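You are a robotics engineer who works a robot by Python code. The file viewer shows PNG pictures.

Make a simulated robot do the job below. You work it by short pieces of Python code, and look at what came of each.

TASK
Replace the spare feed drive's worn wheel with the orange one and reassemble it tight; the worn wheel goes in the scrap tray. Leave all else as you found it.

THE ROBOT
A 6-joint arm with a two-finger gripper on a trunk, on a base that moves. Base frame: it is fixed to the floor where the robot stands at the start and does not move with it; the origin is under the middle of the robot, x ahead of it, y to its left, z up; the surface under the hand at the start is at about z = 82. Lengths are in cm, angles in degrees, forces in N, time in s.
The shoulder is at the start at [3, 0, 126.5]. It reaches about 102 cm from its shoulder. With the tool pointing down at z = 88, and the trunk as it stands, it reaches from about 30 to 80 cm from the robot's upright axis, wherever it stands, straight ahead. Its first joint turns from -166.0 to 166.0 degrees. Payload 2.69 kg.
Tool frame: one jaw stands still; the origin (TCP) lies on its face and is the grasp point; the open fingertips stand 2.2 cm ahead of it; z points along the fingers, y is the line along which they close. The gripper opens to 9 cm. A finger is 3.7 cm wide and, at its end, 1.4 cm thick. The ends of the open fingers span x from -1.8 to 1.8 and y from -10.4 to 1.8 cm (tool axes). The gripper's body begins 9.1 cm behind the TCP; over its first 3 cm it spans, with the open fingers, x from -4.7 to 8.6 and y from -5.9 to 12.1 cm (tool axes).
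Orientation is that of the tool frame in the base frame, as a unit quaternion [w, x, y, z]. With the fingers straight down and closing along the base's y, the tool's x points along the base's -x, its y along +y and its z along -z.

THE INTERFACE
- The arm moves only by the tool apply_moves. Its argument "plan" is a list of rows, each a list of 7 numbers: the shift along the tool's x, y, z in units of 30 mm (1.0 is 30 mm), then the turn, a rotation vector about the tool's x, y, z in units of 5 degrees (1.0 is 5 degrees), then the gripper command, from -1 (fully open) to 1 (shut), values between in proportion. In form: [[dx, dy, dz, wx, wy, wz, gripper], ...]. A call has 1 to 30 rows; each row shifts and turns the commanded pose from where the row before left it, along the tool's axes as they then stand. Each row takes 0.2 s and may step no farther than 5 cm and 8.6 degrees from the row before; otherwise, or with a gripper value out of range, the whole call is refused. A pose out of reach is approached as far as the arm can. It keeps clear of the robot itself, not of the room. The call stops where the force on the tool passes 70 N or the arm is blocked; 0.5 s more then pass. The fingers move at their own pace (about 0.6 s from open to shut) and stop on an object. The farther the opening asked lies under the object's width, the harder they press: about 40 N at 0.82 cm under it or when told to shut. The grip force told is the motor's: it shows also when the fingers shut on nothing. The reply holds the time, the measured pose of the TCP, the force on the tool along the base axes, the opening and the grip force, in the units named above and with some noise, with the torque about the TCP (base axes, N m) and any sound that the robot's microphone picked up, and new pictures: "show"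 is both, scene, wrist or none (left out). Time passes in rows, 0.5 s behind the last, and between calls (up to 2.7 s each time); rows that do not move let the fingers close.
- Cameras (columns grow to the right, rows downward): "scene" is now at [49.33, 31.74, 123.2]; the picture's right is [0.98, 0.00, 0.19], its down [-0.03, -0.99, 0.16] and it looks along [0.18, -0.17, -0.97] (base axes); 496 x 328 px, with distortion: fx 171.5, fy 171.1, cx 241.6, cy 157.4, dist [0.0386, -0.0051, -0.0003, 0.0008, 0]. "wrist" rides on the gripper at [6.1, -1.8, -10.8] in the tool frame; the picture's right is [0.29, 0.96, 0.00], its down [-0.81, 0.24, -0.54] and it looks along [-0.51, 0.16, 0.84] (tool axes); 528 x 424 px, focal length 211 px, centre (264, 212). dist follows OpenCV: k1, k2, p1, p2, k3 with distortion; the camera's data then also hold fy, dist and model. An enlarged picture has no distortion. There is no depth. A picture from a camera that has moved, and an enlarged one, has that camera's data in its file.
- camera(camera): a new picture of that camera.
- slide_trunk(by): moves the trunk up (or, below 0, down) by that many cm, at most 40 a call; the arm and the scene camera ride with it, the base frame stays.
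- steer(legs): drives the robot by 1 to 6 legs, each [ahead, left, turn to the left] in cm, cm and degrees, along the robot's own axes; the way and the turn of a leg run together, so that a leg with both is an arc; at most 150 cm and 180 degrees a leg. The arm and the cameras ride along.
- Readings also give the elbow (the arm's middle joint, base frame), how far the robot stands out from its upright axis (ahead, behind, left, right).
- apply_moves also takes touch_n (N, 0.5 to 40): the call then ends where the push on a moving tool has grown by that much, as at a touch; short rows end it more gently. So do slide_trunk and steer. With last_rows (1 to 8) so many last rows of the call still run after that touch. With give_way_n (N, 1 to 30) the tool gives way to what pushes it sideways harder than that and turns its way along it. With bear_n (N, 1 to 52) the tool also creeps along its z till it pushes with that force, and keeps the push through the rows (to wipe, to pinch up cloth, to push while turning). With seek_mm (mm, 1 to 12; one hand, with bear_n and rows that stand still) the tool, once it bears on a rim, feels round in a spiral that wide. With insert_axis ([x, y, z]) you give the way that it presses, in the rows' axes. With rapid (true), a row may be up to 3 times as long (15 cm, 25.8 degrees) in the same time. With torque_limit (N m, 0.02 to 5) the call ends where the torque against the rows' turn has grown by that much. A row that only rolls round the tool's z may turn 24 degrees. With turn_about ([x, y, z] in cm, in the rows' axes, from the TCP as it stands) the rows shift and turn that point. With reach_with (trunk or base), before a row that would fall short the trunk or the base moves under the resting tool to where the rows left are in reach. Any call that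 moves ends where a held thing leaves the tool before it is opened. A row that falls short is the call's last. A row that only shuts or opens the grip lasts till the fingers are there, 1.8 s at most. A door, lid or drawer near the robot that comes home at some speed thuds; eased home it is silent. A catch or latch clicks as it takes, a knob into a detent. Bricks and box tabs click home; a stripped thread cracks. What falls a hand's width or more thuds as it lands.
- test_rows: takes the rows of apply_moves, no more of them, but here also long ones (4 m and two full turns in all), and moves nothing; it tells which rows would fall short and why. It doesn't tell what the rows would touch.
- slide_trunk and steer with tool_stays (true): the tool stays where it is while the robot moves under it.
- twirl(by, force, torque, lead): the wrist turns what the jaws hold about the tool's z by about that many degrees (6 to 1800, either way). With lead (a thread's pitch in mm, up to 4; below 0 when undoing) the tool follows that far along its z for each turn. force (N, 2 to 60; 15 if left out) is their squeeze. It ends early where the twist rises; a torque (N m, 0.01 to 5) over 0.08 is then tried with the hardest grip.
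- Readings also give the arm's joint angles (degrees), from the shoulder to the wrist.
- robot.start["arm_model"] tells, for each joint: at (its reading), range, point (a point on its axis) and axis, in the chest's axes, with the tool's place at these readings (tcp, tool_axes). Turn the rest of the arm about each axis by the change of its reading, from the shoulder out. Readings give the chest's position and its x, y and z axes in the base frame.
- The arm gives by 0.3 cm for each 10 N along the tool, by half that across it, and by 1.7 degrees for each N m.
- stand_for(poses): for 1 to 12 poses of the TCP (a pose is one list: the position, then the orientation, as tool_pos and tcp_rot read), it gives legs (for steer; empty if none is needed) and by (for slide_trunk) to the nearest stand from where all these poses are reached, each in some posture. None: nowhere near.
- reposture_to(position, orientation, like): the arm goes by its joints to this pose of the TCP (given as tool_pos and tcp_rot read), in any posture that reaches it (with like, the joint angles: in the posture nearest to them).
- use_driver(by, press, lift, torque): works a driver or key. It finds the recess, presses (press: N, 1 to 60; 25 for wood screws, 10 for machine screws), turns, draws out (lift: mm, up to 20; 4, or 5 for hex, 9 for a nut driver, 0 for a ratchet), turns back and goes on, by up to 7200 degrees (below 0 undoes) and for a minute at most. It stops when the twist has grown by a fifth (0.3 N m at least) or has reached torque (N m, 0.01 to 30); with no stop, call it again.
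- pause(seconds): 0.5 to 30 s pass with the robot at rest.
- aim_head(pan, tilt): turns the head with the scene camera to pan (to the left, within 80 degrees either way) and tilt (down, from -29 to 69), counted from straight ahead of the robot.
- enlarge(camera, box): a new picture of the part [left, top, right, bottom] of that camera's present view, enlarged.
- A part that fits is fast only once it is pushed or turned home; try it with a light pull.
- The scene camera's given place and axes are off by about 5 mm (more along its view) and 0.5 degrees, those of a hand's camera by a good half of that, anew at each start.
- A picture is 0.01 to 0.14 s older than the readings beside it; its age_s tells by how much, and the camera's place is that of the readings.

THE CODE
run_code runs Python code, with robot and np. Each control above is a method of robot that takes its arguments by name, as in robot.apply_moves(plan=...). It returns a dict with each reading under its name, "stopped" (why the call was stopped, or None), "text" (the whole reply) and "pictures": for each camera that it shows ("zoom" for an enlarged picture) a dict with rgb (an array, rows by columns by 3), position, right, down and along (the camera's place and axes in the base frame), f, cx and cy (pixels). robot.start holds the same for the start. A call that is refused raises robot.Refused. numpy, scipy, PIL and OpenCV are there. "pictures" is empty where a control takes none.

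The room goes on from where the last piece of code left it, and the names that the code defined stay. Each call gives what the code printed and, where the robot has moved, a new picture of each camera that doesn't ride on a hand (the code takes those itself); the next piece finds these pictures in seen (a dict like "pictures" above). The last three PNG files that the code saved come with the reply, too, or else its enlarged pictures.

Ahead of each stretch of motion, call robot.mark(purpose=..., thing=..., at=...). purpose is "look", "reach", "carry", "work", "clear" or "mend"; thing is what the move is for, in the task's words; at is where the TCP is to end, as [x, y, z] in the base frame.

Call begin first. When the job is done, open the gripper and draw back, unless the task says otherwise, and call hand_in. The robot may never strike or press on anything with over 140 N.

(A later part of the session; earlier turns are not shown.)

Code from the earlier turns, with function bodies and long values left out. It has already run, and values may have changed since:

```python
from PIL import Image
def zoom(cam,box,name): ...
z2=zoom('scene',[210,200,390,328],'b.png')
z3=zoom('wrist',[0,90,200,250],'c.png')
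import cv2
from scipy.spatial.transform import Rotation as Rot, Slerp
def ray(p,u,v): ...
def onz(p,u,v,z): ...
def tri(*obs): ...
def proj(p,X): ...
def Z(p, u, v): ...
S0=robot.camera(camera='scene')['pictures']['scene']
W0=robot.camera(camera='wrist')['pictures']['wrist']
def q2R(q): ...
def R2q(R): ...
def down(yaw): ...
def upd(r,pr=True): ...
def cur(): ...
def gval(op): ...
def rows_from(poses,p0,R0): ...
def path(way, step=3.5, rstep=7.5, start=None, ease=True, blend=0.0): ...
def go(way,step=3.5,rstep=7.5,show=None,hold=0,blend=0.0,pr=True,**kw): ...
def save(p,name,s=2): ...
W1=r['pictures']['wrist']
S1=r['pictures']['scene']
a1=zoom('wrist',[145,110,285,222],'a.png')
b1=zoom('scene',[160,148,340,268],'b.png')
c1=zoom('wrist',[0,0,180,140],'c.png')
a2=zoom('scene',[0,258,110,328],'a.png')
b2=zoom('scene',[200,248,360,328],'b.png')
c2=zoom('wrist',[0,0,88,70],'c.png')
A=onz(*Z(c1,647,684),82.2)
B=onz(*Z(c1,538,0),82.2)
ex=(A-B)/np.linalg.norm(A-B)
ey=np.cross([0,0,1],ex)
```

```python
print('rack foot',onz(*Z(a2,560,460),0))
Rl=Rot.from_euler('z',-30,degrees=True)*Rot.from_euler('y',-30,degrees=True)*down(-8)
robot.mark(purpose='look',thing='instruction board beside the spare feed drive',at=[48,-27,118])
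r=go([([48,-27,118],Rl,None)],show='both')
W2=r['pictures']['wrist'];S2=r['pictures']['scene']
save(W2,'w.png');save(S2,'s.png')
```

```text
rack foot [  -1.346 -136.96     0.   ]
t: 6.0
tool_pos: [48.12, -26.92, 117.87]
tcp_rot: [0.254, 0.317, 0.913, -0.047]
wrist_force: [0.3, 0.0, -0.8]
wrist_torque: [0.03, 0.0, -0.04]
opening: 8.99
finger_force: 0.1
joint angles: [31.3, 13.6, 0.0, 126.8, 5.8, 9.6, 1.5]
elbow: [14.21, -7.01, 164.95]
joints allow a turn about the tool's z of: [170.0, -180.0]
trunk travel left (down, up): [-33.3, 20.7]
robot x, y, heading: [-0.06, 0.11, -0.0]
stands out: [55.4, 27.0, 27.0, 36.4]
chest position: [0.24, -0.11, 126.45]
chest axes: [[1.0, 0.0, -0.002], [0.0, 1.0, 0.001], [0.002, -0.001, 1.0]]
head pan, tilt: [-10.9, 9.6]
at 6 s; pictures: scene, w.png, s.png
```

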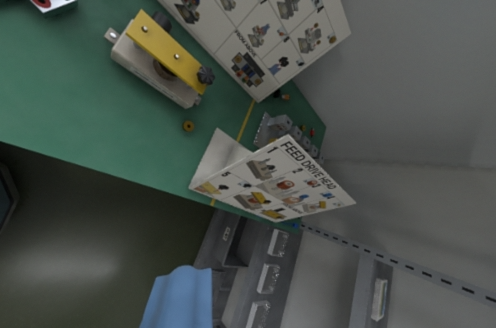

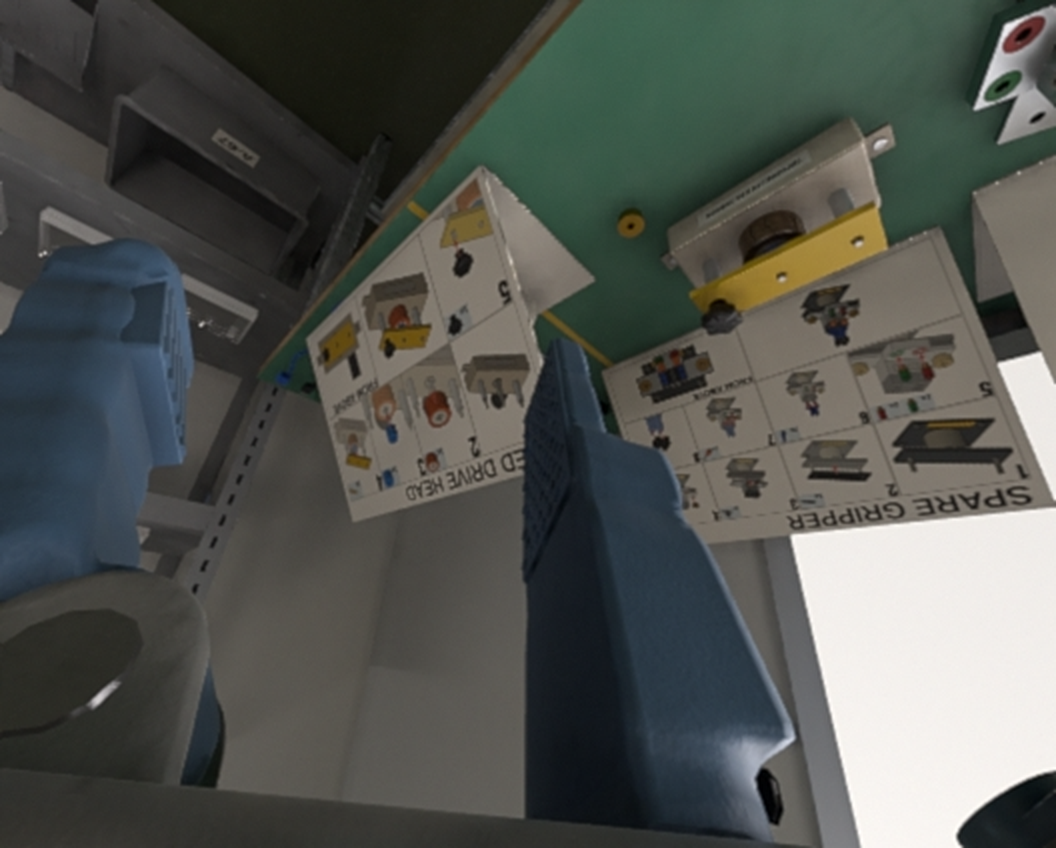

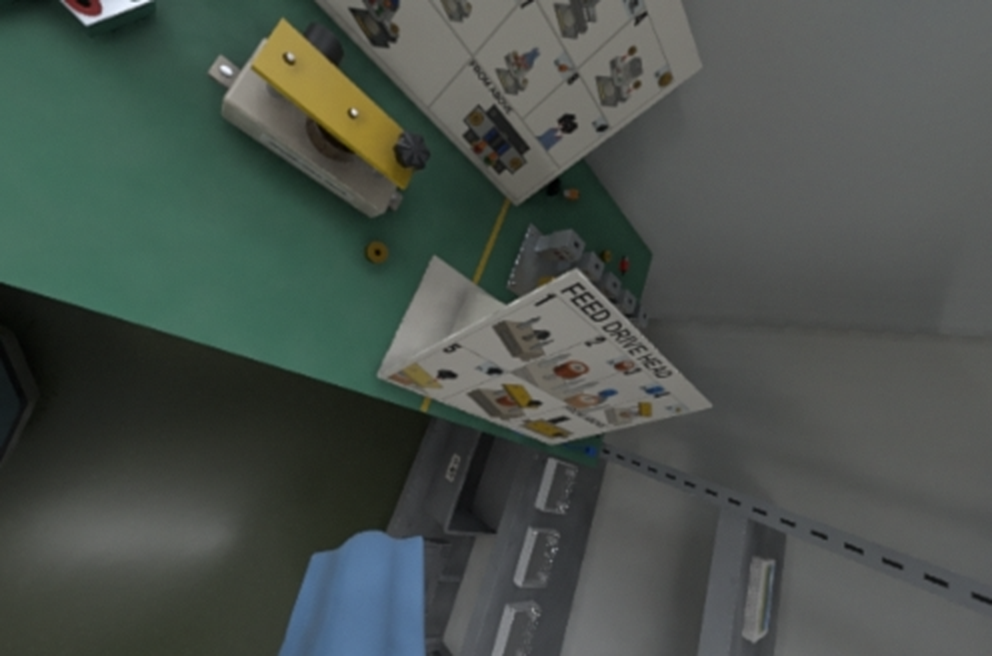

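```python
BL=tri((W2,480/2,167/2),(S2,378/2,377/2));BR=tri((W2,305/2,339/2),(S2,552/2,445/2));TR=tri((W2,353/2,521/2),(S2,712/2,405/2))
print(BL,BR,TR)
def zq(cam,box): return robot.enlarge(camera=cam,box=box)['pictures']['zoom']
# mosaic, rectified through homography in wrist pixels
TLg=TR[0]+BL[0]-BR[0];o,d=ray(S2,576/2,268/2);TL=o+d*((TLg-o)@d);print(TL,TLg)
src=np.float32([proj(W2,TL),[353/2,521/2],[305/2,339/2],[240,83.5]])
Wd,Hd=1600,1250
H=cv2.getPerspectiveTransform(np.float32([[0,0],[Wd,0],[Wd,Hd],[0,Hd]]),src)
out=np.zeros((Hd,Wd,3),np.uint8)
for x0 in (145,205):
  for y0 in (78,138,198):
    z=zq('wrist',[x0,y0,x0+88,y0+70]);s=z['f']/W2['f']
    M=np.array([[s,0,z['cx']-s*264],[0,s,z['cy']-s*212],[0,0,1]])@H
    w=cv2.warpPerspective(z['rgb'],M,(Wd,Hd),flags=cv2.WARP_INVERSE_MAP|cv2.INTER_CUBIC)
    m=np.zeros(z['rgb'].shape[:2],np.uint8);m[3:-3,3:-3]=255
    m=cv2.warpPerspective(m,M,(Wd,Hd),flags=cv2.WARP_INVERSE_MAP)>250
    out[m]=w[m]
Image.fromarray(np.clip(out*1.6,0,255).astype(np.uint8)).save('a.png')
b3=zoom('wrist',[325,55,460,175],'b.png')
c3=zoom('scene',[80,4,245,114],'c.png')
```

```text
(array([ 59.06, -39.54,  80.85]), [0.03, 0.03]) (array([ 74.79, -81.79,  79.93]), [0.34, 0.34]) (array([ 89.19, -75.05, 107.38]), [0.54, 0.54])
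[ 72.734 -33.336 107.909] [ 73.46 -32.8  108.3 ]
b.png (424, 528, 3) {'position': array([ 38.24, -22.34, 123.88]), 'right': array([ 0.382,  0.922, -0.069]), 'down': array([ 0.456, -0.123,  0.881]), 'along': array([ 0.804, -0.368, -0.467]), 'f': 744.0, 'cx': -190.0, 'cy': 554.7, 'age_s': 0.043}
c.png (324, 496, 3) {'position': array([ 52.24, -18.35, 125.41]), 'right': array([ 0.577, -0.498,  0.647]), 'down': array([-0.685, -0.727,  0.051]), 'along': array([ 0.446, -0.472, -0.76 ]), 'f': 517.7, 'cx': 480.0, 'cy': 451.7, 'age_s': 0.03}
at 6 s; pictures: a.png, b.png, c.png
```

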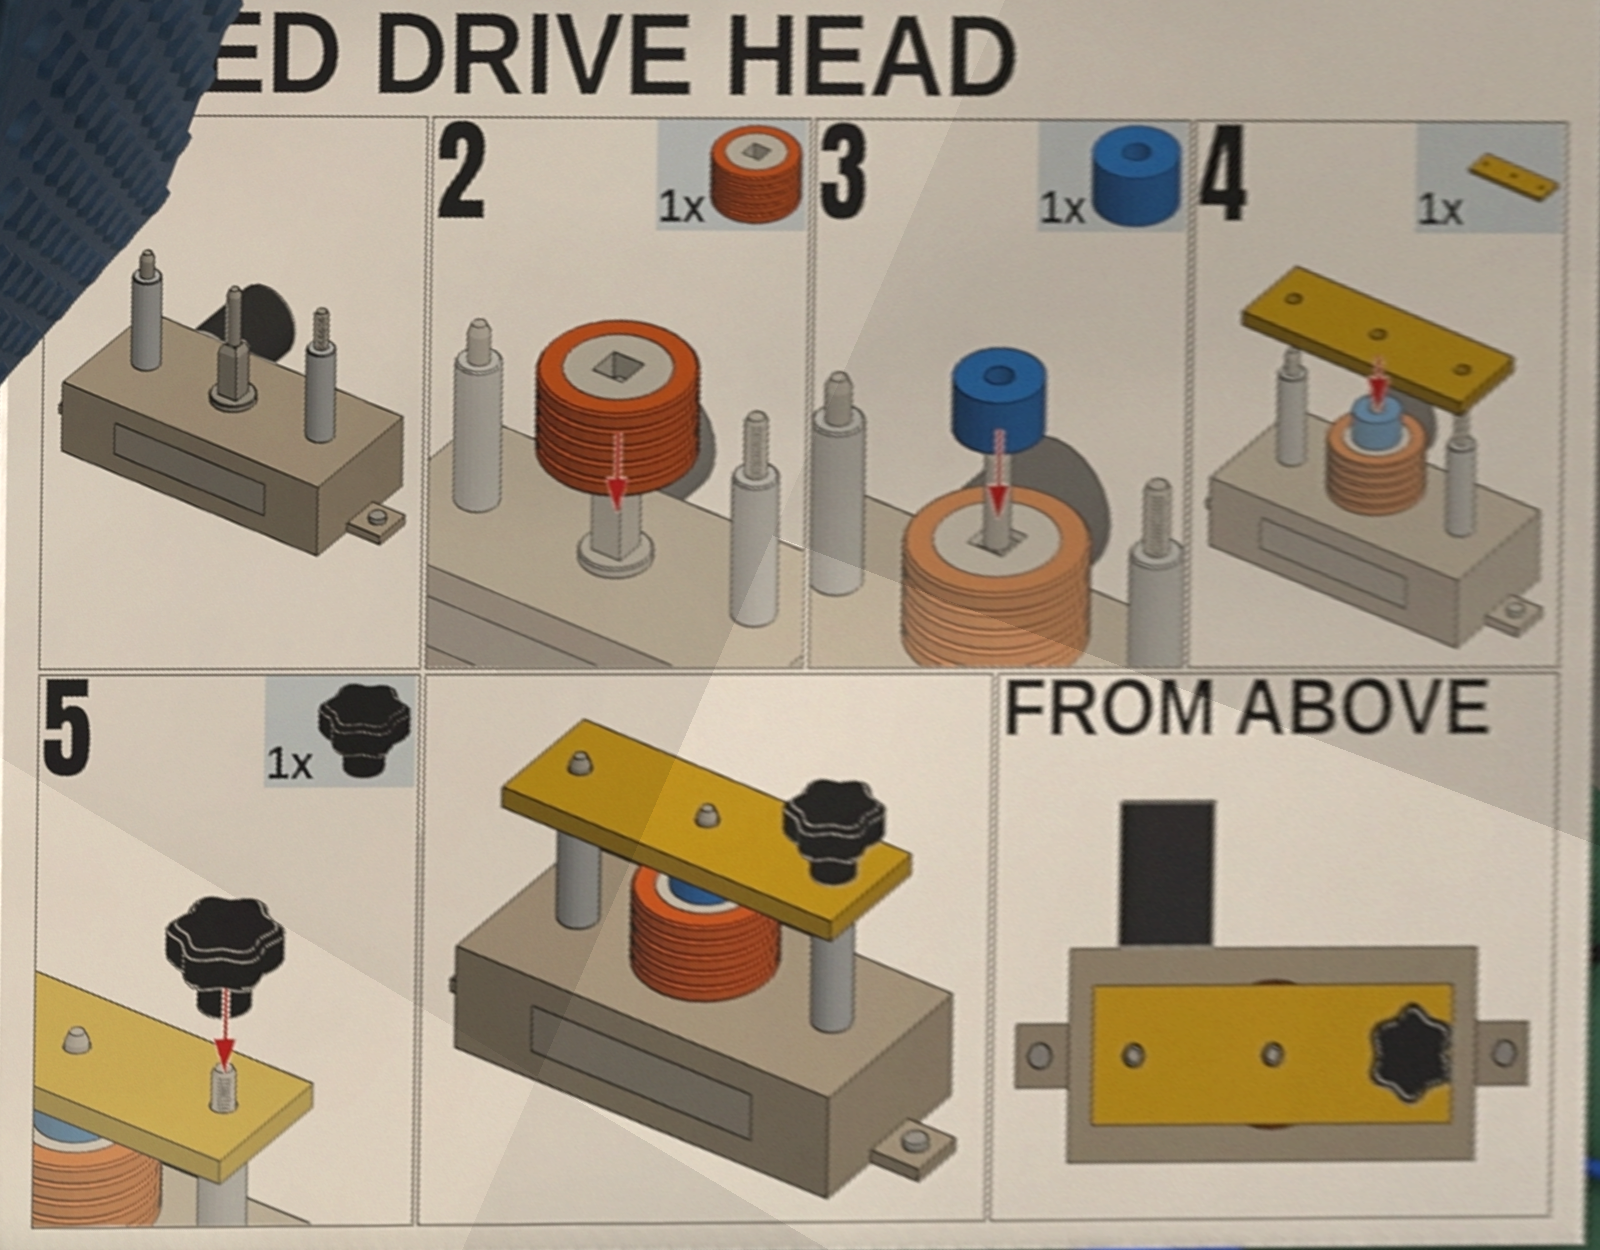

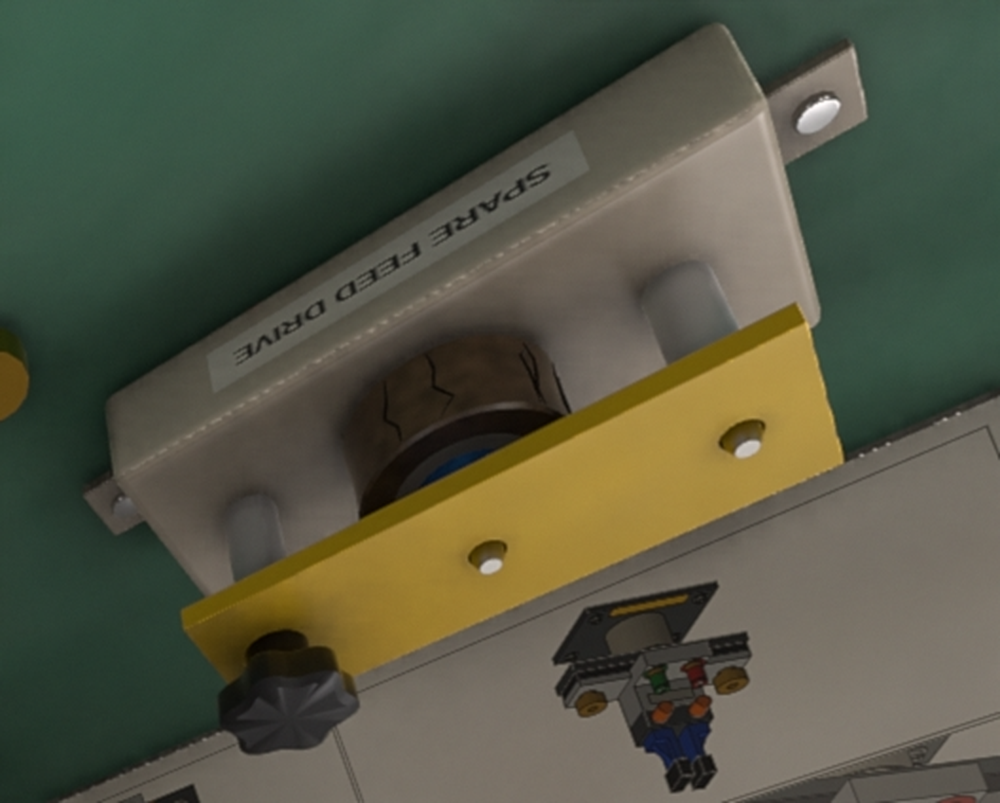

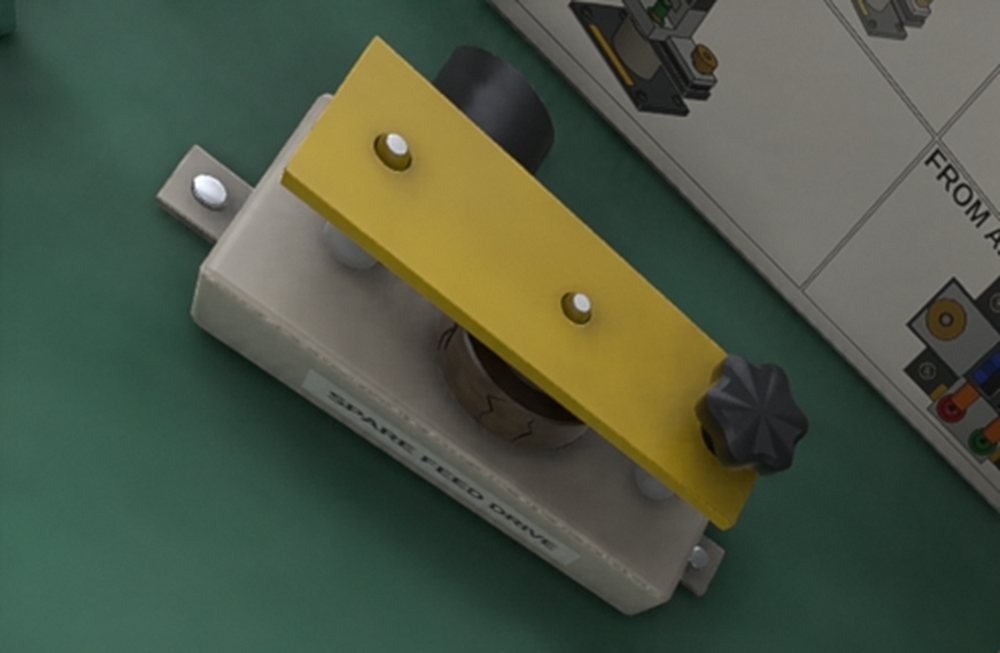

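```python
from scipy.optimize import least_squares
OBS=[]  # (name, cam, poseid, pic,u,v, sigma_rad)
def add(name,cam,pid,o,sig=0.0008): OBS.append((name,cam,pid,*o,sig))
add('lug','s',0,Z(z2,416,288),.0015);add('lug','w',0,Z(z3,622,449),.0015)
add('lug','w',1,Z(a1,890,414));add('lug','s',1,Z(b1,442,49));add('lug','w',2,Z(b3,819,115));add('lug','s',2,Z(c3,210,189))
add('lugc1','s',0,Z(z2,389,279),.0015);add('lugc1','w',0,Z(z3,640,420),.0015)
add('lugc1','w',1,Z(a1,933,374));add('lugc1','s',1,Z(b1,409,29));add('lugc1','w',2,Z(b3,853,44));add('lugc1','s',2,Z(c3,157,197))
add('lugc2','s',0,Z(z2,428,261),.0015);add('lugc2','w',0,Z(z3,658,469),.0015)
add('lugc2','w',1,Z(a1,915,455));add('lugc2','s',1,Z(b1,466,22));add('lugc2','w',2,Z(b3,868,118));add('lugc2','s',2,Z(c3,195,144))
add('pin','s',0,Z(z2,528,499),.0015);add('pin','w',1,Z(a1,724,541));add('pin','s',1,Z(b1,510,218));add('pin','w',2,Z(b3,747,448));add('pin','s',2,Z(c3,397,145))
add('shaft','s',0,Z(z2,563,589),.0015);add('shaft','w',1,Z(a1,456,498));add('shaft','s',1,Z(b1,528,386));add('shaft','w',2,Z(b3,490,565));add('shaft','s',2,Z(c3,581,302))
add('knob','w',1,Z(a1,137,497));add('knob','s',1,Z(b1,562,586));add('knob','w',2,Z(b3,289,713));add('knob','s',2,Z(c3,763,413))
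add('pc1','s',0,Z(z2,462,493),.0015);add('pc1','w',1,Z(a1,820,436));add('pc1','s',1,Z(b1,422,177));add('pc1','w',2,Z(b3,807,321));add('pc1','s',2,Z(c3,286,168))
add('pc2','s',0,Z(z2,564,441),.0015);add('pc2','w',0,Z(z3,476,603),.0015);add('pc2','w',1,Z(a1,785,644));add('pc2','s',1,Z(b1,578,151));add('pc2','w',2,Z(b3,845,462));add('pc2','s',2,Z(c3,377,36))
add('pc3','w',1,Z(a1,97,318));add('pc3','s',1,Z(b1,473,593));add('pc3','w',2,Z(b3,184,627));add('pc3','s',2,Z(c3,735,522))
add('nut','s',0,Z(z2,410,634),.0015);add('nut','w',1,Z(c1,875,574));add('nut','s',1,Z(b1,317,548));add('nut','w',2,(W2,630/2,225/2),.003);add('nut','s',2,(S2,377/2,252/2),.003)
add('hole','s',0,Z(z2,224,147));add('hole','w',0,Z(z3,864,275));add('hole','w',1,(W1,692/2,293/2),.003);add('hole','s',1,(S1,399/2,195/2),.003)
add('tape','w',1,(W1,842/2,52/2),.003);add('tape','s',1,(S1,183/2,161/2),.003);add('tape','s',0,(S0,521/3,729/3),.003);add('tape','w',0,(W0,332/2,52/2),.003)
add('basec','w',1,Z(c1,647,684));add('basec','s',1,Z(b2,248,287));add('basec','w',2,(W2,595/2,279/2),.003);add('basec','s',2,(S2,436/2,256/2),.003)
add('pbBR','s',0,Z(z2,562,118));add('pbBR','w',0,Z(z3,826,645));add('pbBR','s',1,(S1,567/2,251/2),.003);add('pbBR','w',2,(W2,975/2,193/2),.003)
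CAL={'w':np.zeros(6),'s':np.zeros(6)}
def corr(p,cam,c=None,dp=None):
    c=CAL[cam] if c is None else c
    M=np.c_[p['right'],p['down'],p['along']]
    q=dict(p);q['position']=p['position']+M@c[:3]
    M=M@Rot.from_rotvec(c[3:]).as_matrix()
    if dp is not None:
        q['position']=q['position']+dp[:3];M=Rot.from_rotvec(dp[3:]).as_matrix()@M
    q['right'],q['down'],q['along']=M.T
    return q
PT={}
def BA(verbose=True):
    names=sorted({o[0] for o in OBS if sum(x[0]==o[0] for x in OBS)>1});pids=sorted({o[2] for o in OBS})
    ob=[o for o in OBS if o[0] in names]
    X0=[tri(*[(o[3],o[4],o[5]) for o in ob if o[0]==n])[0] for n in names]
    Ms=np.array([np.c_[o[3]['right'],o[3]['down'],o[3]['along']] for o in ob]);Ps=np.array([o[3]['position'] for o in ob])
    dl=np.array([np.linalg.solve(M,ray(o[3],o[4],o[5])[1]) for M,o in zip(Ms,ob)])
    ci=np.array([o[1]=='s' for o in ob],int);pi=np.array([pids.index(o[2]) for o in ob]);ni=np.array([names.index(o[0]) for o in ob]);sg=np.array([o[6] for o in ob])
    def unpack(x): return x[:12].reshape(2,6),x[12:12+6*len(pids)].reshape(-1,6),x[12+6*len(pids):].reshape(-1,3)
    def f(x,full=False):
        C,D,X=unpack(x)
        o=Ps+np.einsum('nij,nj->ni',Ms,C[ci,:3])+D[pi,:3]
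        d=Rot.from_rotvec(D[pi,3:]).apply(np.einsum('nij,nj->ni',Ms,Rot.from_rotvec(C[ci,3:]).apply(dl)))
        d/=np.linalg.norm(d,axis=1)[:,None]
        v=X[ni]-o;v/=np.linalg.norm(v,axis=1)[:,None]
        e=(v-d)/sg[:,None]
        if full: return np.linalg.norm(e,axis=1)
        return np.r_[e.ravel(),C[0,:3]/.25,C[0,3:]/.005,C[1,:3]/.45,C[1,3:]/.009,D[:,:3].ravel()/.03,D[:,3:].ravel()/.0012]
    s=least_squares(f,np.r_[np.zeros(12+6*len(pids)),np.ravel(X0)],loss='soft_l1',f_scale=2,x_scale='jac')
    C,D,X=unpack(s.x);CAL['w'],CAL['s']=C
    sd=np.sqrt(np.diag(np.linalg.inv(s.jac.T@s.jac)));Cs,Ds,Xs=unpack(sd)
    for n,x,xs in zip(names,X,Xs):
        PT[n]=x
        if verbose: print(n,x,xs)
    print('cal t',C[:,:3],'deg',np.degrees(C[:,3:]),'sd',Cs[:,:3],np.degrees(Cs[:,3:]))
    e=f(s.x,True);print('rms',np.sqrt((e**2).mean()),[(o[0],o[1],o[2],round(float(k),1)) for o,k in zip(ob,e) if k>2.5])
    return dict(zip(pids,D))
DP=BA()
print(tri((corr(W2,'w'),480/2,167/2),(corr(S2,'s'),378/2,377/2)))
```

```text
basec [ 76.509 -32.017  82.271] [0.166 0.214 0.327]
hole [58.085  5.546 82.719] [0.121 0.162 0.297]
knob [ 74.927 -18.936  94.286] [0.14  0.163 0.281]
lug [69.105 -4.371 82.571] [0.125 0.159 0.292]
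lugc1 [67.648 -3.907 82.17 ] [0.123 0.159 0.292]
lugc2 [69.845 -3.064 82.273] [0.127 0.159 0.293]
nut [ 69.131 -26.273  83.592] [0.136 0.187 0.306]
pbBR [77.312  4.975 82.706] [0.16  0.169 0.321]
pc1 [67.595 -7.393 91.654] [0.114 0.153 0.278]
pc2 [72.381 -5.482 91.677] [0.124 0.156 0.284]
pc3 [ 73.117 -21.393  91.77 ] [0.136 0.166 0.281]
pin [70.633 -8.017 92.097] [0.121 0.155 0.281]
shaft [ 72.755 -13.466  92.17 ] [0.129 0.158 0.282]
tape [39.402  2.962 81.906] [0.141 0.176 0.329]
cal t [[-0.141  0.097  0.38 ]
 [ 0.201  0.073 -1.093]] deg [[-0.064  0.18   0.044]
 [-0.086 -0.18   0.147]] sd [[0.146 0.187 0.185]
 [0.14  0.125 0.25 ]] [[0.15  0.137 0.103]
 [0.103 0.178 0.131]]
rms 1.2900704661888514 [('knob', 'w', 1, 3.4), ('pc2', 'w', 0, 4.6)]
(array([ 58.35, -38.68,  82.95]), [0.12, 0.12])
at 6 s; pictures: none, as the robot has not moved
```

```python
def projN(p,X):
    d=X-p['position'];z=d@p['along'];x=d@p['right']/z;y=d@p['down']/z
    if p.get('dist') is not None:
        k1,k2,p1,p2,k3=p['dist'];r2=x*x+y*y;c=1+k1*r2+k2*r2*r2+k3*r2**3
        x,y=x*c+2*p1*x*y+p2*(r2+2*x*x),y*c+p1*(r2+2*y*y)+2*p2*x*y
    return np.stack([p['cx']+p['f']*x,p['cy']+p.get('fy',p['f'])*y],-1)
def ortho(p,c,half,yaw=0,n=600,gain=1.0,grid=1.0,circles=()):
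    # top view: picture right = +x', picture up = +y'
    ex=np.array([np.cos(np.radians(yaw)),np.sin(np.radians(yaw)),0]);ey=np.array([-ex[1],ex[0],0])
    t=((np.arange(n)+.5)/n*2-1)*half
    X=np.array(c,float)+t[None,:,None]*ex-t[:,None,None]*ey
    uv=(projN(p,X)-.5).astype(np.float32)
    im=cv2.remap(p['rgb'],uv[...,0],uv[...,1],cv2.INTER_CUBIC)
    im=np.clip(im*float(gain),0,255).astype(np.uint8)
    k=n/2/half
    if grid:
        for a in np.arange(-int(half/grid),int(half/grid)+1)*grid:
            for b in np.arange(-int(half/grid),int(half/grid)+1)*grid:
                cv2.drawMarker(im,(int(n/2+a*k),int(n/2+b*k)),(255,0,0) if a==b==0 else (0,255,255),cv2.MARKER_CROSS,9 if a==b==0 else 5,1)
    for r_ in circles: cv2.circle(im,(n//2,n//2),int(round(r_*k)),(255,0,255),1,cv2.LINE_AA)
    return im
def sheet(ims,name,cols=2):
    while len(ims)%cols: ims=ims+[np.zeros_like(ims[0])]
    Image.fromarray(np.vstack([np.hstack(ims[i:i+cols]) for i in range(0,len(ims),cols)])).save(name)
K=PT['knob']
sheet([ortho(corr(p,c,dp=DP[i]),K-[0,0,.25],3,gain=2.2,circles=(1.7,)) for p,c,i in[(a1,'w',1),(b1,'s',1),(b3,'w',2),(c3,'s',2)]],'a.png')
fz=zoom('wrist',[220,160,390,300],'b.png')
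fz2=zoom('wrist',[0,105,170,245],'c.png')
```

```text
b.png (424, 528, 3) {'position': array([ 38.24, -22.34, 123.88]), 'right': array([ 0.382,  0.922, -0.069]), 'down': array([ 0.456, -0.123,  0.881]), 'along': array([ 0.804, -0.368, -0.467]), 'f': 637.8, 'cx': 139.8, 'cy': 157.5, 'age_s': 0.043}
c.png (424, 528, 3) {'position': array([ 38.24, -22.34, 123.88]), 'right': array([ 0.382,  0.922, -0.069]), 'down': array([ 0.456, -0.123,  0.881]), 'along': array([ 0.804, -0.368, -0.467]), 'f': 637.8, 'cx': 799.5, 'cy': 324.1, 'age_s': 0.043}
at 6 s; pictures: a.png, b.png, c.png
```

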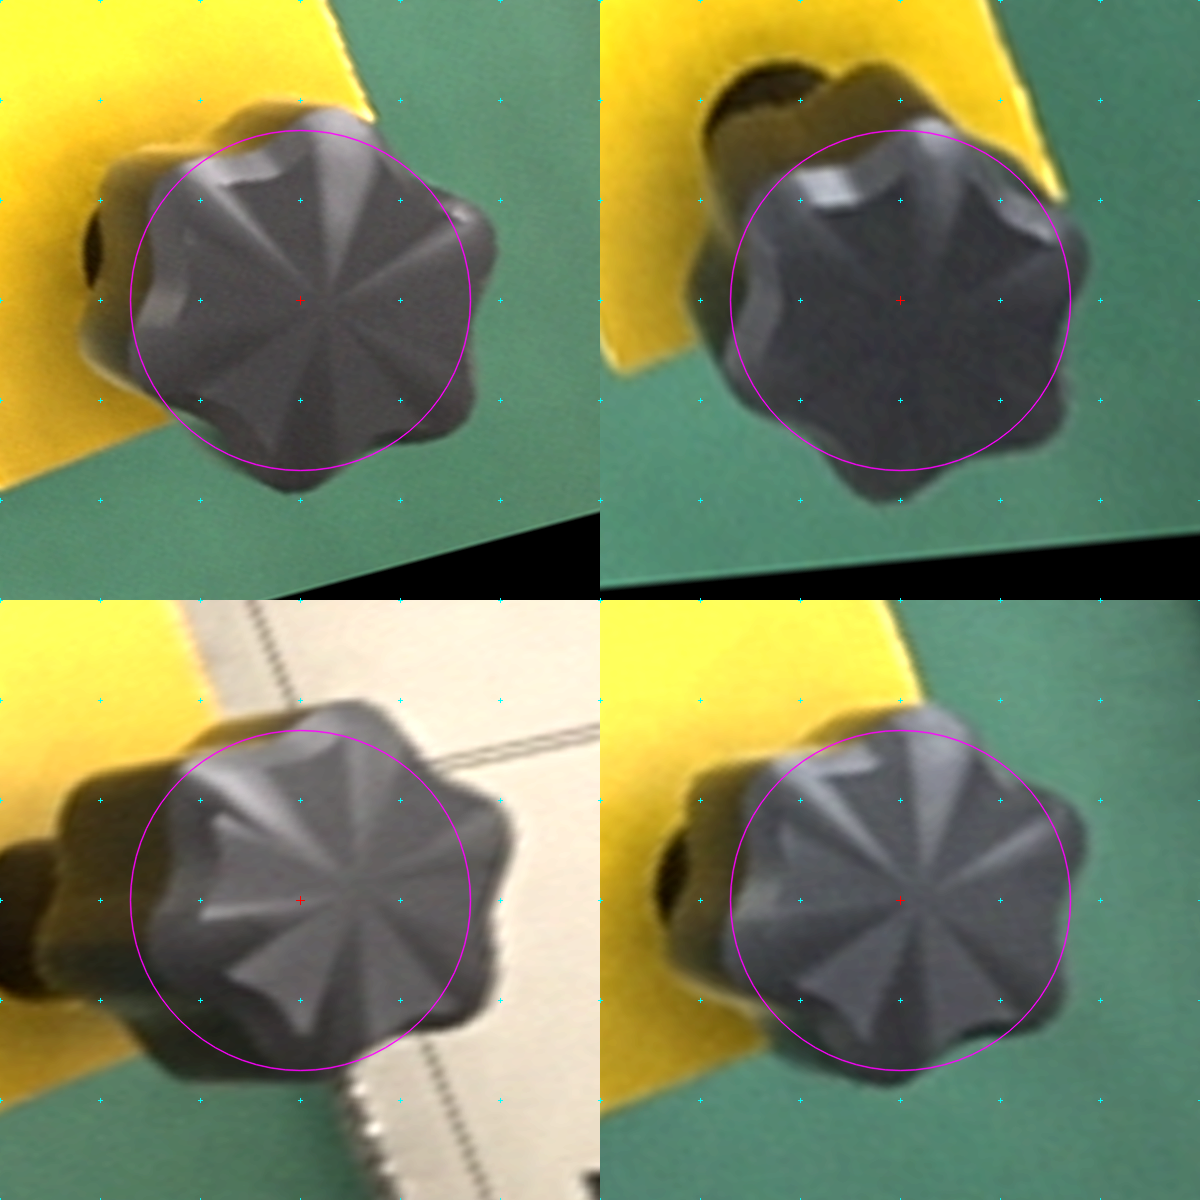

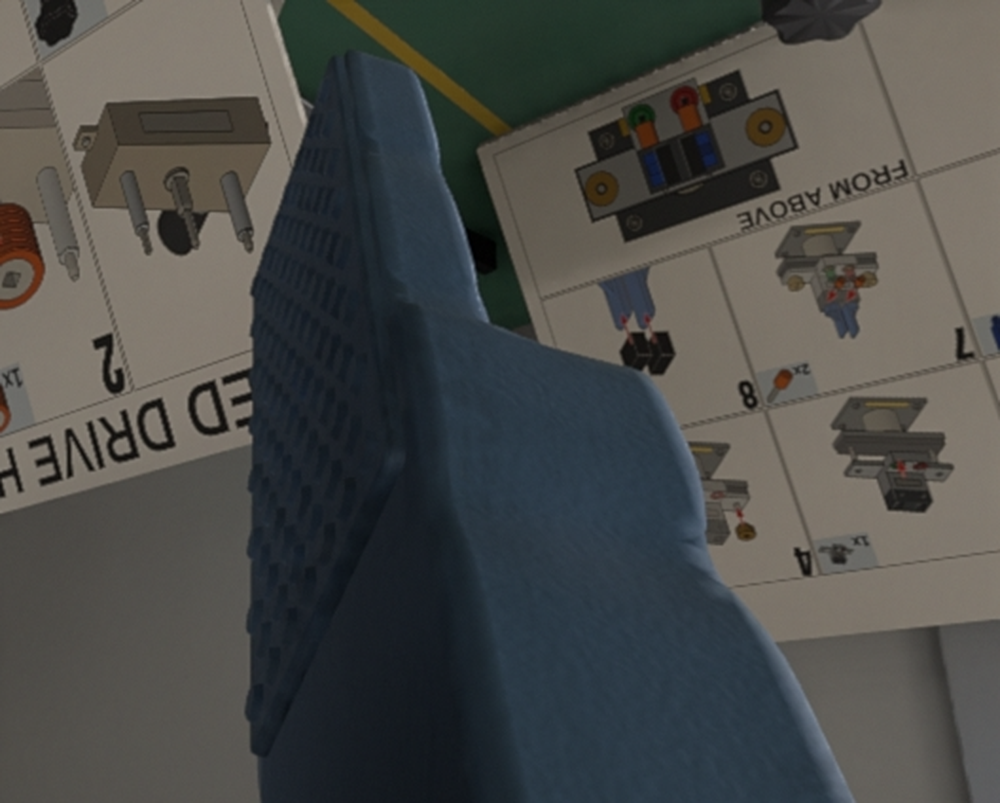

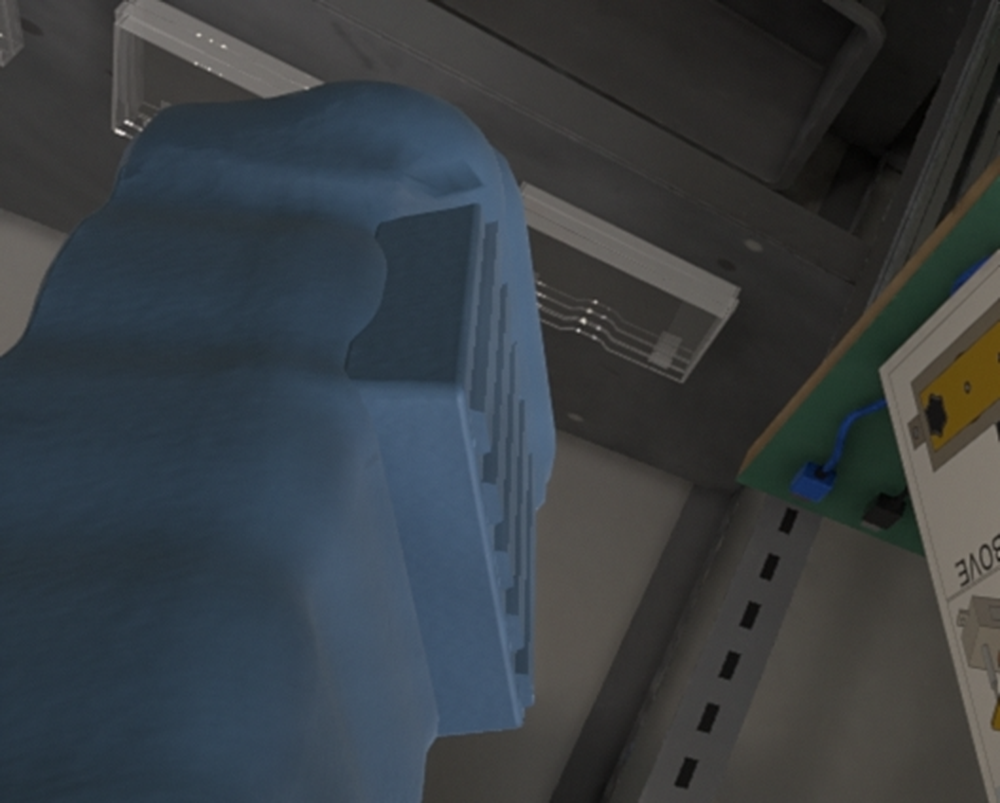

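```python
def totool(p,pose=None):
    t,R=pose or cur();q=dict(p);Ri=R.inv()
    q['position']=Ri.apply(p['position']-t)
    for k in('right','down','along'): q[k]=Ri.apply(p[k])
    return q
def onplane(p,u,v,ax,val):
    o,d=ray(p,u,v);return o+d*(val-o[ax])/d[ax]
for nm,p in(('raw',fz),('cal',corr(fz,'w'))):
    ft=totool(p);print(nm,ft['position'])
    for uv in[(340,55),(254,285),(400,312),(395,462),(255,752)]: print(uv,onplane(*Z(ft,*uv),1,0))
mt=totool(corr(fz2,'w'))
for uv in[(480,205),(462,392),(522,722),(533,700),(495,150),(554,440),(545,505)]: print(uv,onplane(*Z(mt,*uv),1,-9),onplane(*Z(mt,*uv),0,1.8),onplane(*Z(mt,*uv),0,-1.8))
for yaw in(21.5,81.5,-38.5,111.5,-68.5):
    R=down(yaw);p=K+R.apply([0,1.9,0])
    t,R0=cur()
    print(yaw,robot.test_rows(plan=rows_from([(p+[0,0,10],R,-1),(p,R,-1)],t,R0))['text'])
```

```text
raw [  6.198  -1.858 -10.623]
(340, 55) [ 2.51   0.    -0.036]
(254, 285) [-0.282  0.     0.261]
(400, 312) [ 2.783  0.    -4.775]
(395, 462) [ 2.442  0.    -5.721]
(255, 752) [-0.147  0.    -5.639]
cal [  5.884  -1.91  -10.354]
(340, 55) [2.17  0.    0.301]
(254, 285) [-0.629 -0.     0.577]
(400, 312) [ 2.417 -0.    -4.423]
(395, 462) [ 2.066  0.    -5.376]
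(255, 752) [-0.557  0.    -5.301]
(480, 205) [ 1.228 -9.    -0.509] [ 1.8   -8.129 -1.718] [ -1.8   -13.612   5.895]
(462, 392) [-0.199 -9.    -1.011] [ 1.8   -6.67  -4.082] [ -1.8   -10.866   1.448]
(522, 722) [-3.761 -9.    -0.978] [ 1.8   -4.912 -6.384] [-1.8   -7.558 -2.885]
(533, 700) [-3.626 -9.    -0.796] [ 1.8   -4.955 -6.25 ] [-1.8   -7.639 -2.631]
(495, 150) [ 1.609 -9.    -0.264] [ 1.8   -8.684 -0.714] [ -1.8   -14.655   7.784]
(554, 440) [-1.101 -9.    -0.041] [ 1.8   -6.056 -4.324] [-1.8   -9.71   0.992]
(545, 505) [-1.679 -9.    -0.269] [ 1.8   -5.738 -4.909] [-1.8   -9.113 -0.109]
21.5 every row is in reach
81.5 every row is in reach
-38.5 every row is in reach
111.5 every row is in reach
-68.5 every row is in reach
at 6 s; pictures: scene
```

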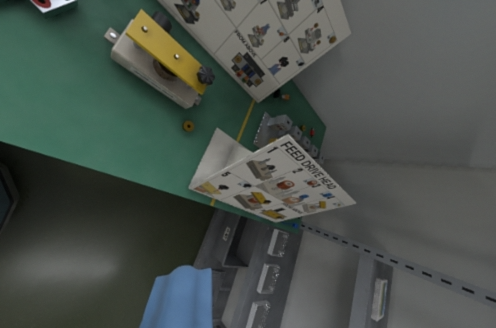

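```python
YK=-38.5
R=down(YK);pk=K+R.apply([0,2.1,0]);pk[2]=101.0
robot.mark(purpose='reach',thing='star knob of the spare feed drive',at=pk.round(1).tolist())
r=go([(pk+[-4,0,5],R,5.0),(pk,R,5.0)],blend=1.2,show='both')
W3=r['pictures']['wrist'];S3=r['pictures']['scene']
save(W3,'w.png');save(S3,'s.png')
```

```text
t: 8.7
tool_pos: [76.01, -17.4, 101.1]
tcp_rot: [-0.002, 0.329, 0.944, -0.002]
wrist_force: [-1.0, 0.3, 0.3]
wrist_torque: [0.03, 0.0, 0.01]
opening: 4.95
finger_force: 0.1
joint angles: [13.4, 68.2, 0.0, 47.3, -0.1, 64.5, 25.1]
elbow: [41.1, -9.2, 137.57]
joints allow a turn about the tool's z of: [140.0, -190.0]
trunk travel left (down, up): [-33.3, 20.7]
robot x, y, heading: [-0.06, 0.11, -0.0]
stands out: [88.3, 27.0, 27.0, 27.0]
chest position: [0.51, -0.22, 126.4]
chest axes: [[1.0, 0.0, -0.0045], [0.0, 1.0, 0.001], [0.0045, -0.001, 1.0]]
head pan, tilt: [-10.9, 9.6]
at 9 s; pictures: scene, w.png, s.png
```

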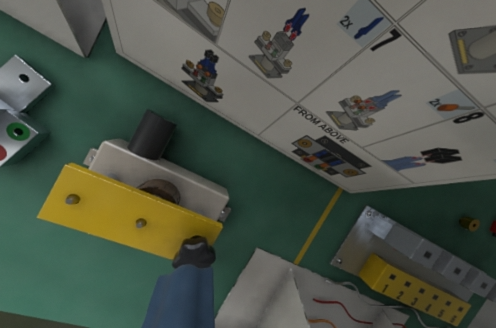

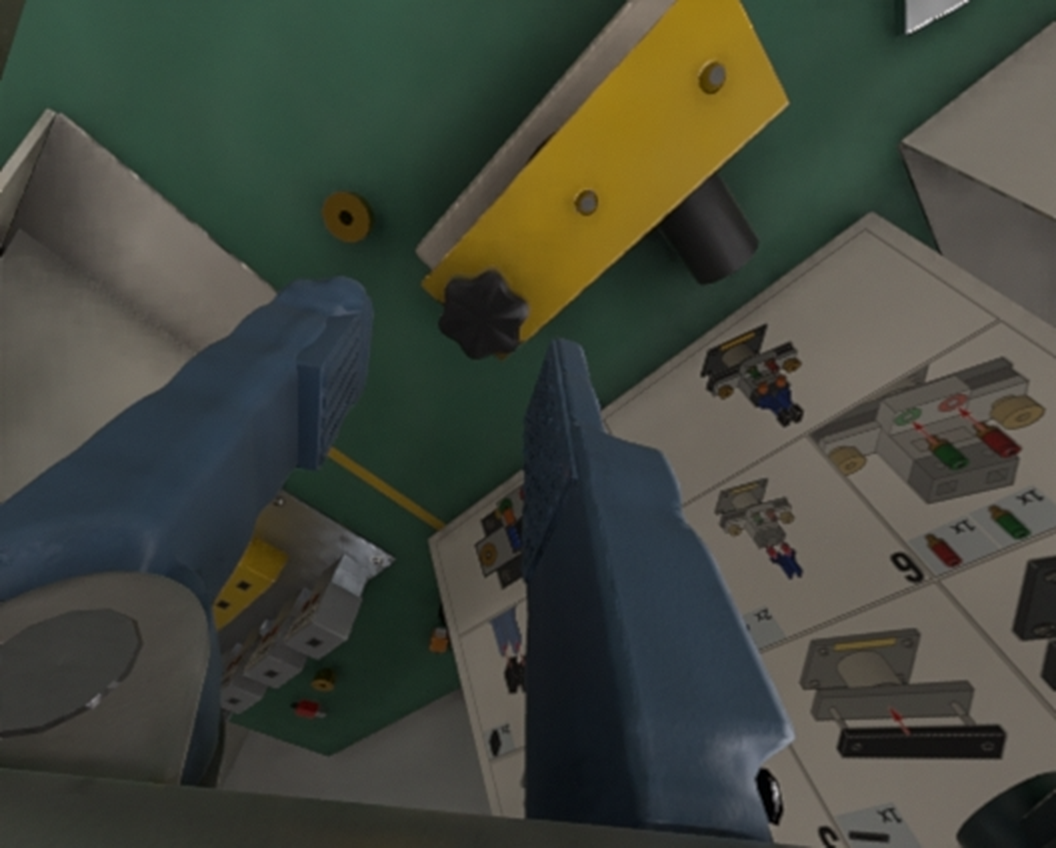

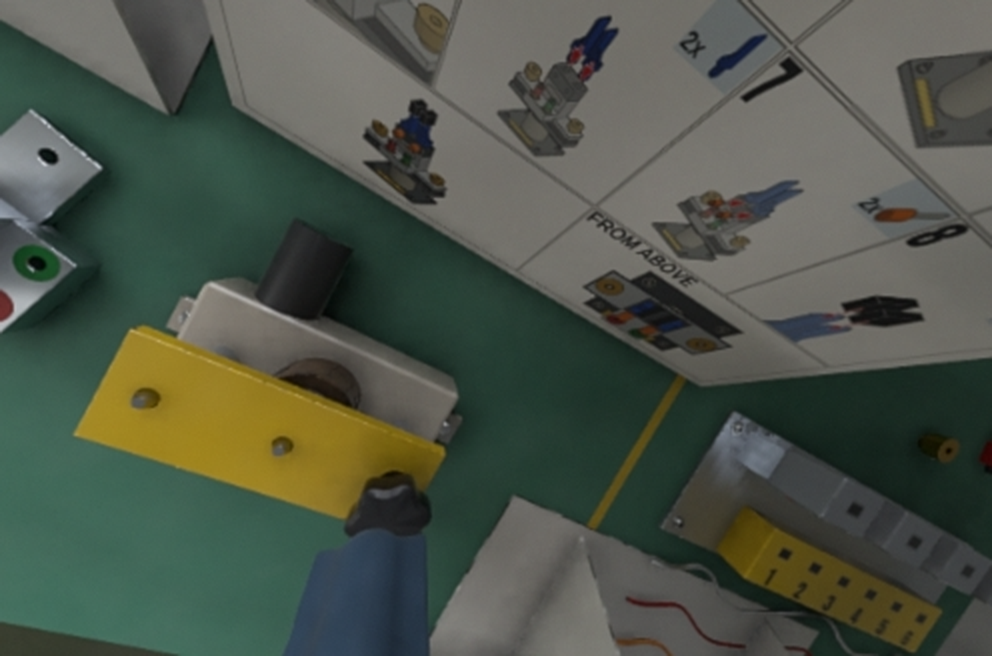

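```python
a4=zoom('wrist',[275,0,415,112],'a.png')
b4=zoom('wrist',[135,85,325,237],'b.png')
c4=zoom('scene',[28,130,268,290],'c.png')
POSE3=cur()
```

```text
a.png (424, 528, 3) {'position': array([ 70.16, -15.02, 111.62]), 'right': array([ 0.37 ,  0.929, -0.003]), 'down': array([ 0.787, -0.312,  0.531]), 'along': array([ 0.493, -0.199, -0.847]), 'f': 794.2, 'cx': -41.5, 'cy': 799.5, 'age_s': 0.022}
b.png (424, 528, 3) {'position': array([ 70.16, -15.02, 111.62]), 'right': array([ 0.37 ,  0.929, -0.003]), 'down': array([ 0.787, -0.312,  0.531]), 'along': array([ 0.493, -0.199, -0.847]), 'f': 585.2, 'cx': 358.5, 'cy': 353.7, 'age_s': 0.022}
c.png (324, 496, 3) {'position': array([ 83.63, -10.74, 107.8 ]), 'right': array([ 0.77 , -0.61 ,  0.184]), 'down': array([-0.636, -0.753,  0.168]), 'along': array([ 0.036, -0.246, -0.969]), 'f': 353.0, 'cx': 431.7, 'cy': 56.3, 'age_s': 0.042}
at 9 s; pictures: a.png, b.png, c.png
```

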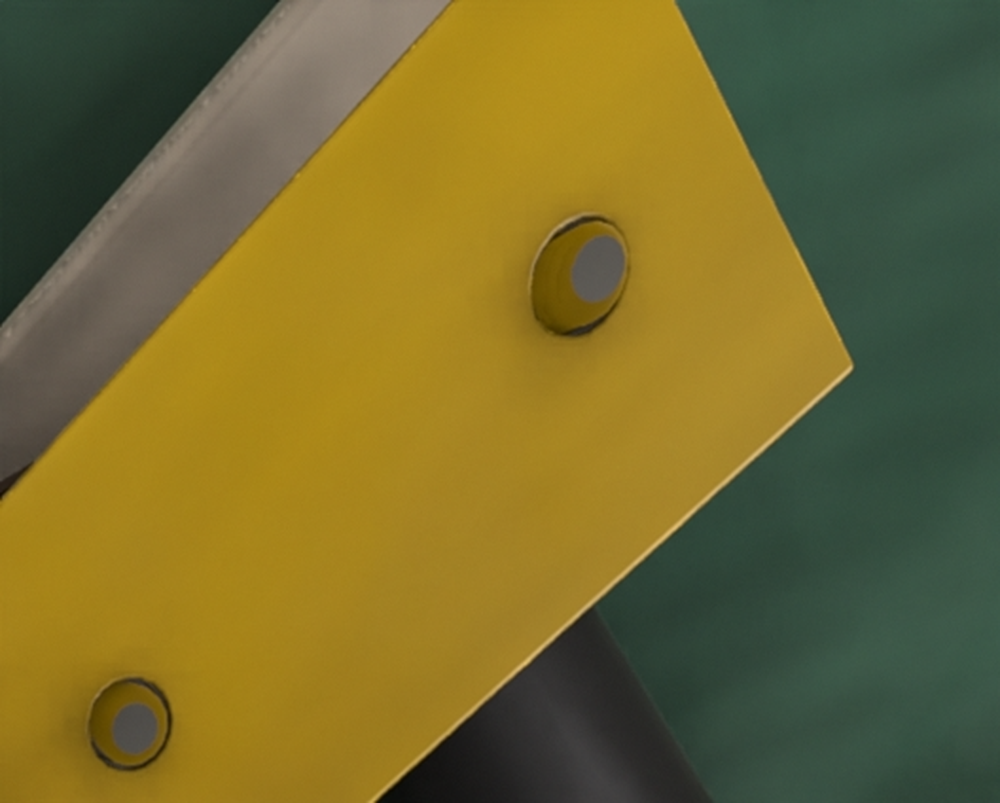

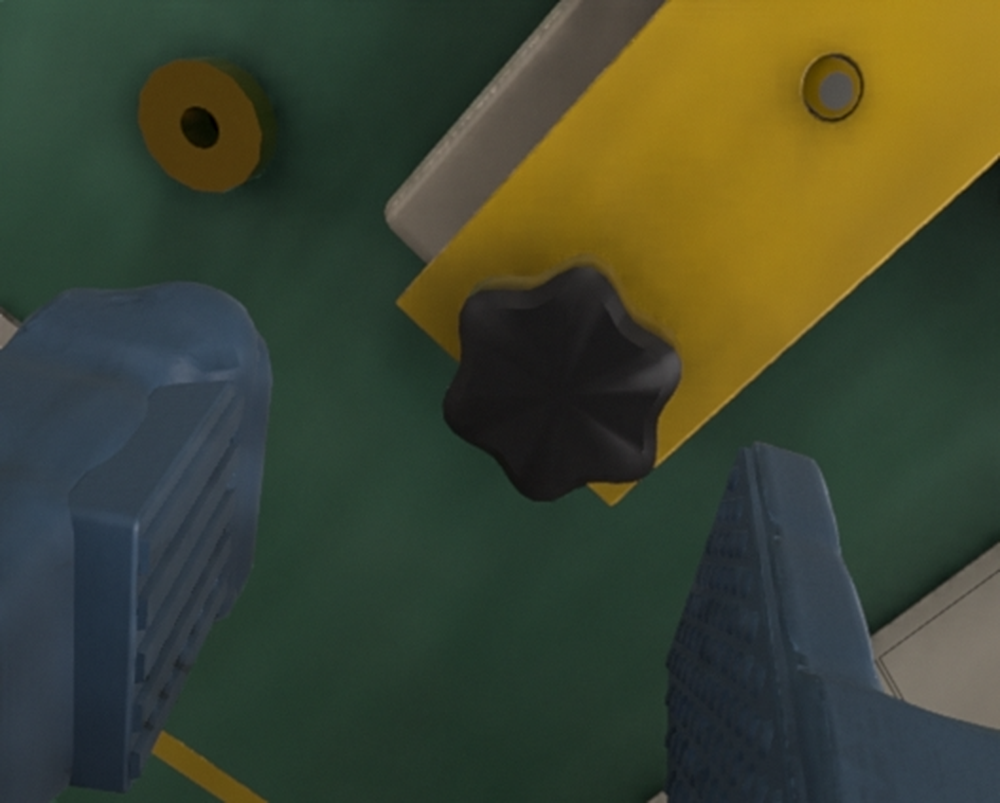

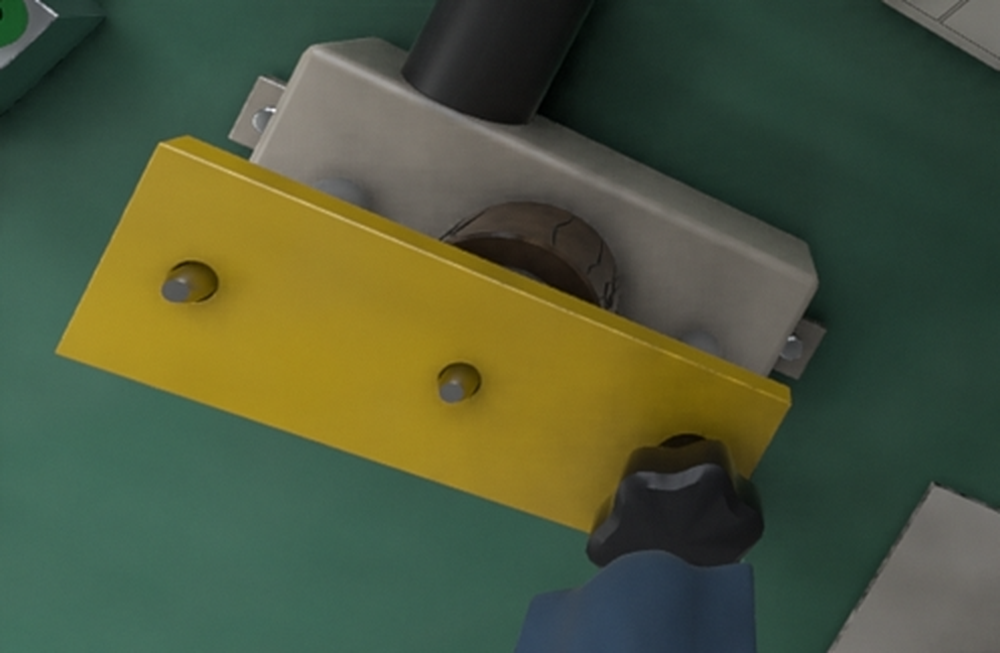

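```python
OBS[:]=[o for o in OBS if not(o[0]=='pc2' and o[1]=='w' and o[2]==0)]
add('pin','w',3,Z(a4,598.5,269.5));add('pin','s',3,Z(c4,175.5,291))
add('shaft','w',3,Z(a4,134.5,729));add('shaft','s',3,Z(c4,452,390))
add('pc2','w',3,Z(a4,853,368));add('pc2','s',3,Z(c4,160,144));add('pc1','s',3,Z(c4,56,352))
add('pc3','w',3,Z(b4,397,302));add('pc4','w',3,Z(b4,612,506));add('pc4','s',3,Z(c4,790,404))
add('knob','w',3,Z(b4,561,388),.0015);add('nut','w',3,Z(b4,199.5,127));add('lugc2','s',3,Z(c4,259,78));add('lugc1','s',3,Z(c4,228,137));add('basec','s',3,Z(c4,932,485))
add('pbBR','w',3,(W3,903/2,143/2),.003);add('pbBR','s',3,(S3,171/2,113/2),.003)
DP=BA()
m3=totool(corr(b4,'w'))
print(m3['position'])
for uv in[(236,384),(135,522),(125,790),(141,770),(265,345),(254,570),(228,612),(752,444),(667,662)]: print(uv,onplane(*Z(m3,*uv),0,1.5),onplane(*Z(m3,*uv),0,-1.5))
K=PT['knob']
sheet([ortho(corr(b4,'w',dp=DP[3]),K-[0,0,.25],3,gain=2.2,circles=(1.87,)),ortho(corr(a4,'w',dp=DP[3]),[*PT['pin'][:2],PT['pc2'][2]],1,grid=.2,yaw=21.5),ortho(corr(a4,'w',dp=DP[3]),[*PT['shaft'][:2],PT['pc2'][2]],1,grid=.2,yaw=21.5),ortho(corr(c4,'s',dp=DP[3]),K-[0,0,.25],3,gain=2.2,circles=(1.87,))],'a.png')
```

```text
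basec [ 76.336 -31.96   82.39 ] [0.09  0.097 0.171]
hole [57.998  5.557 82.903] [0.096 0.1   0.184]
knob [ 74.659 -18.889  94.56 ] [0.083 0.081 0.163]
lug [68.993 -4.391 82.803] [0.09  0.085 0.161]
lugc1 [67.538 -3.918 82.417] [0.086 0.085 0.152]
lugc2 [69.717 -3.108 82.535] [0.089 0.086 0.154]
nut [ 68.992 -26.27   83.742] [0.079 0.087 0.171]
pbBR [77.393  4.849 82.742] [0.117 0.1   0.173]
pc1 [67.419 -7.418 91.913] [0.077 0.079 0.149]
pc2 [72.209 -5.538 91.935] [0.083 0.083 0.152]
pc3 [ 72.9   -21.375  92.012] [0.078 0.078 0.159]
pc4 [ 77.732 -19.481  92.018] [0.085 0.077 0.159]
pin [70.42  -8.045 92.414] [0.079 0.08  0.151]
shaft [ 72.575 -13.464  92.383] [0.078 0.076 0.153]
tape [39.344  3.006 81.991] [0.124 0.12  0.236]
cal t [[-0.064 -0.056  0.206]
 [ 0.001  0.117 -1.243]] deg [[-0.294  0.091  0.15 ]
 [-0.109  0.027  0.297]] sd [[0.077 0.117 0.129]
 [0.098 0.093 0.158]] [[0.101 0.092 0.093]
 [0.091 0.108 0.105]]
rms 1.2966162312750342 [('knob', 'w', 1, 4.2), ('pc3', 's', 2, 2.8)]
[  6.01   -1.868 -10.292]
(236, 384) [ 1.5   -4.944  0.231] [-1.5   -6.99   7.231]
(135, 522) [ 1.5   -4.707 -2.751] [-1.5   -6.596  2.266]
(125, 790) [ 1.5   -3.657 -5.539] [-1.5   -4.847 -2.378]
(141, 770) [ 1.5   -3.644 -5.357] [-1.5   -4.825 -2.075]
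(265, 345) [ 1.5   -5.035  1.432] [-1.5   -7.142  9.231]
(254, 570) [ 1.5   -3.76  -3.003] [-1.5   -5.019  1.845]
(228, 612) [ 1.5   -3.743 -3.62 ] [-1.5   -4.991  0.818]
(752, 444) [1.5   0.466 2.64 ] [-1.5    2.018 11.243]
(667, 662) [ 1.5   -0.591 -2.85 ] [-1.5    0.259  2.101]
at 9 s; pictures: a.png
```

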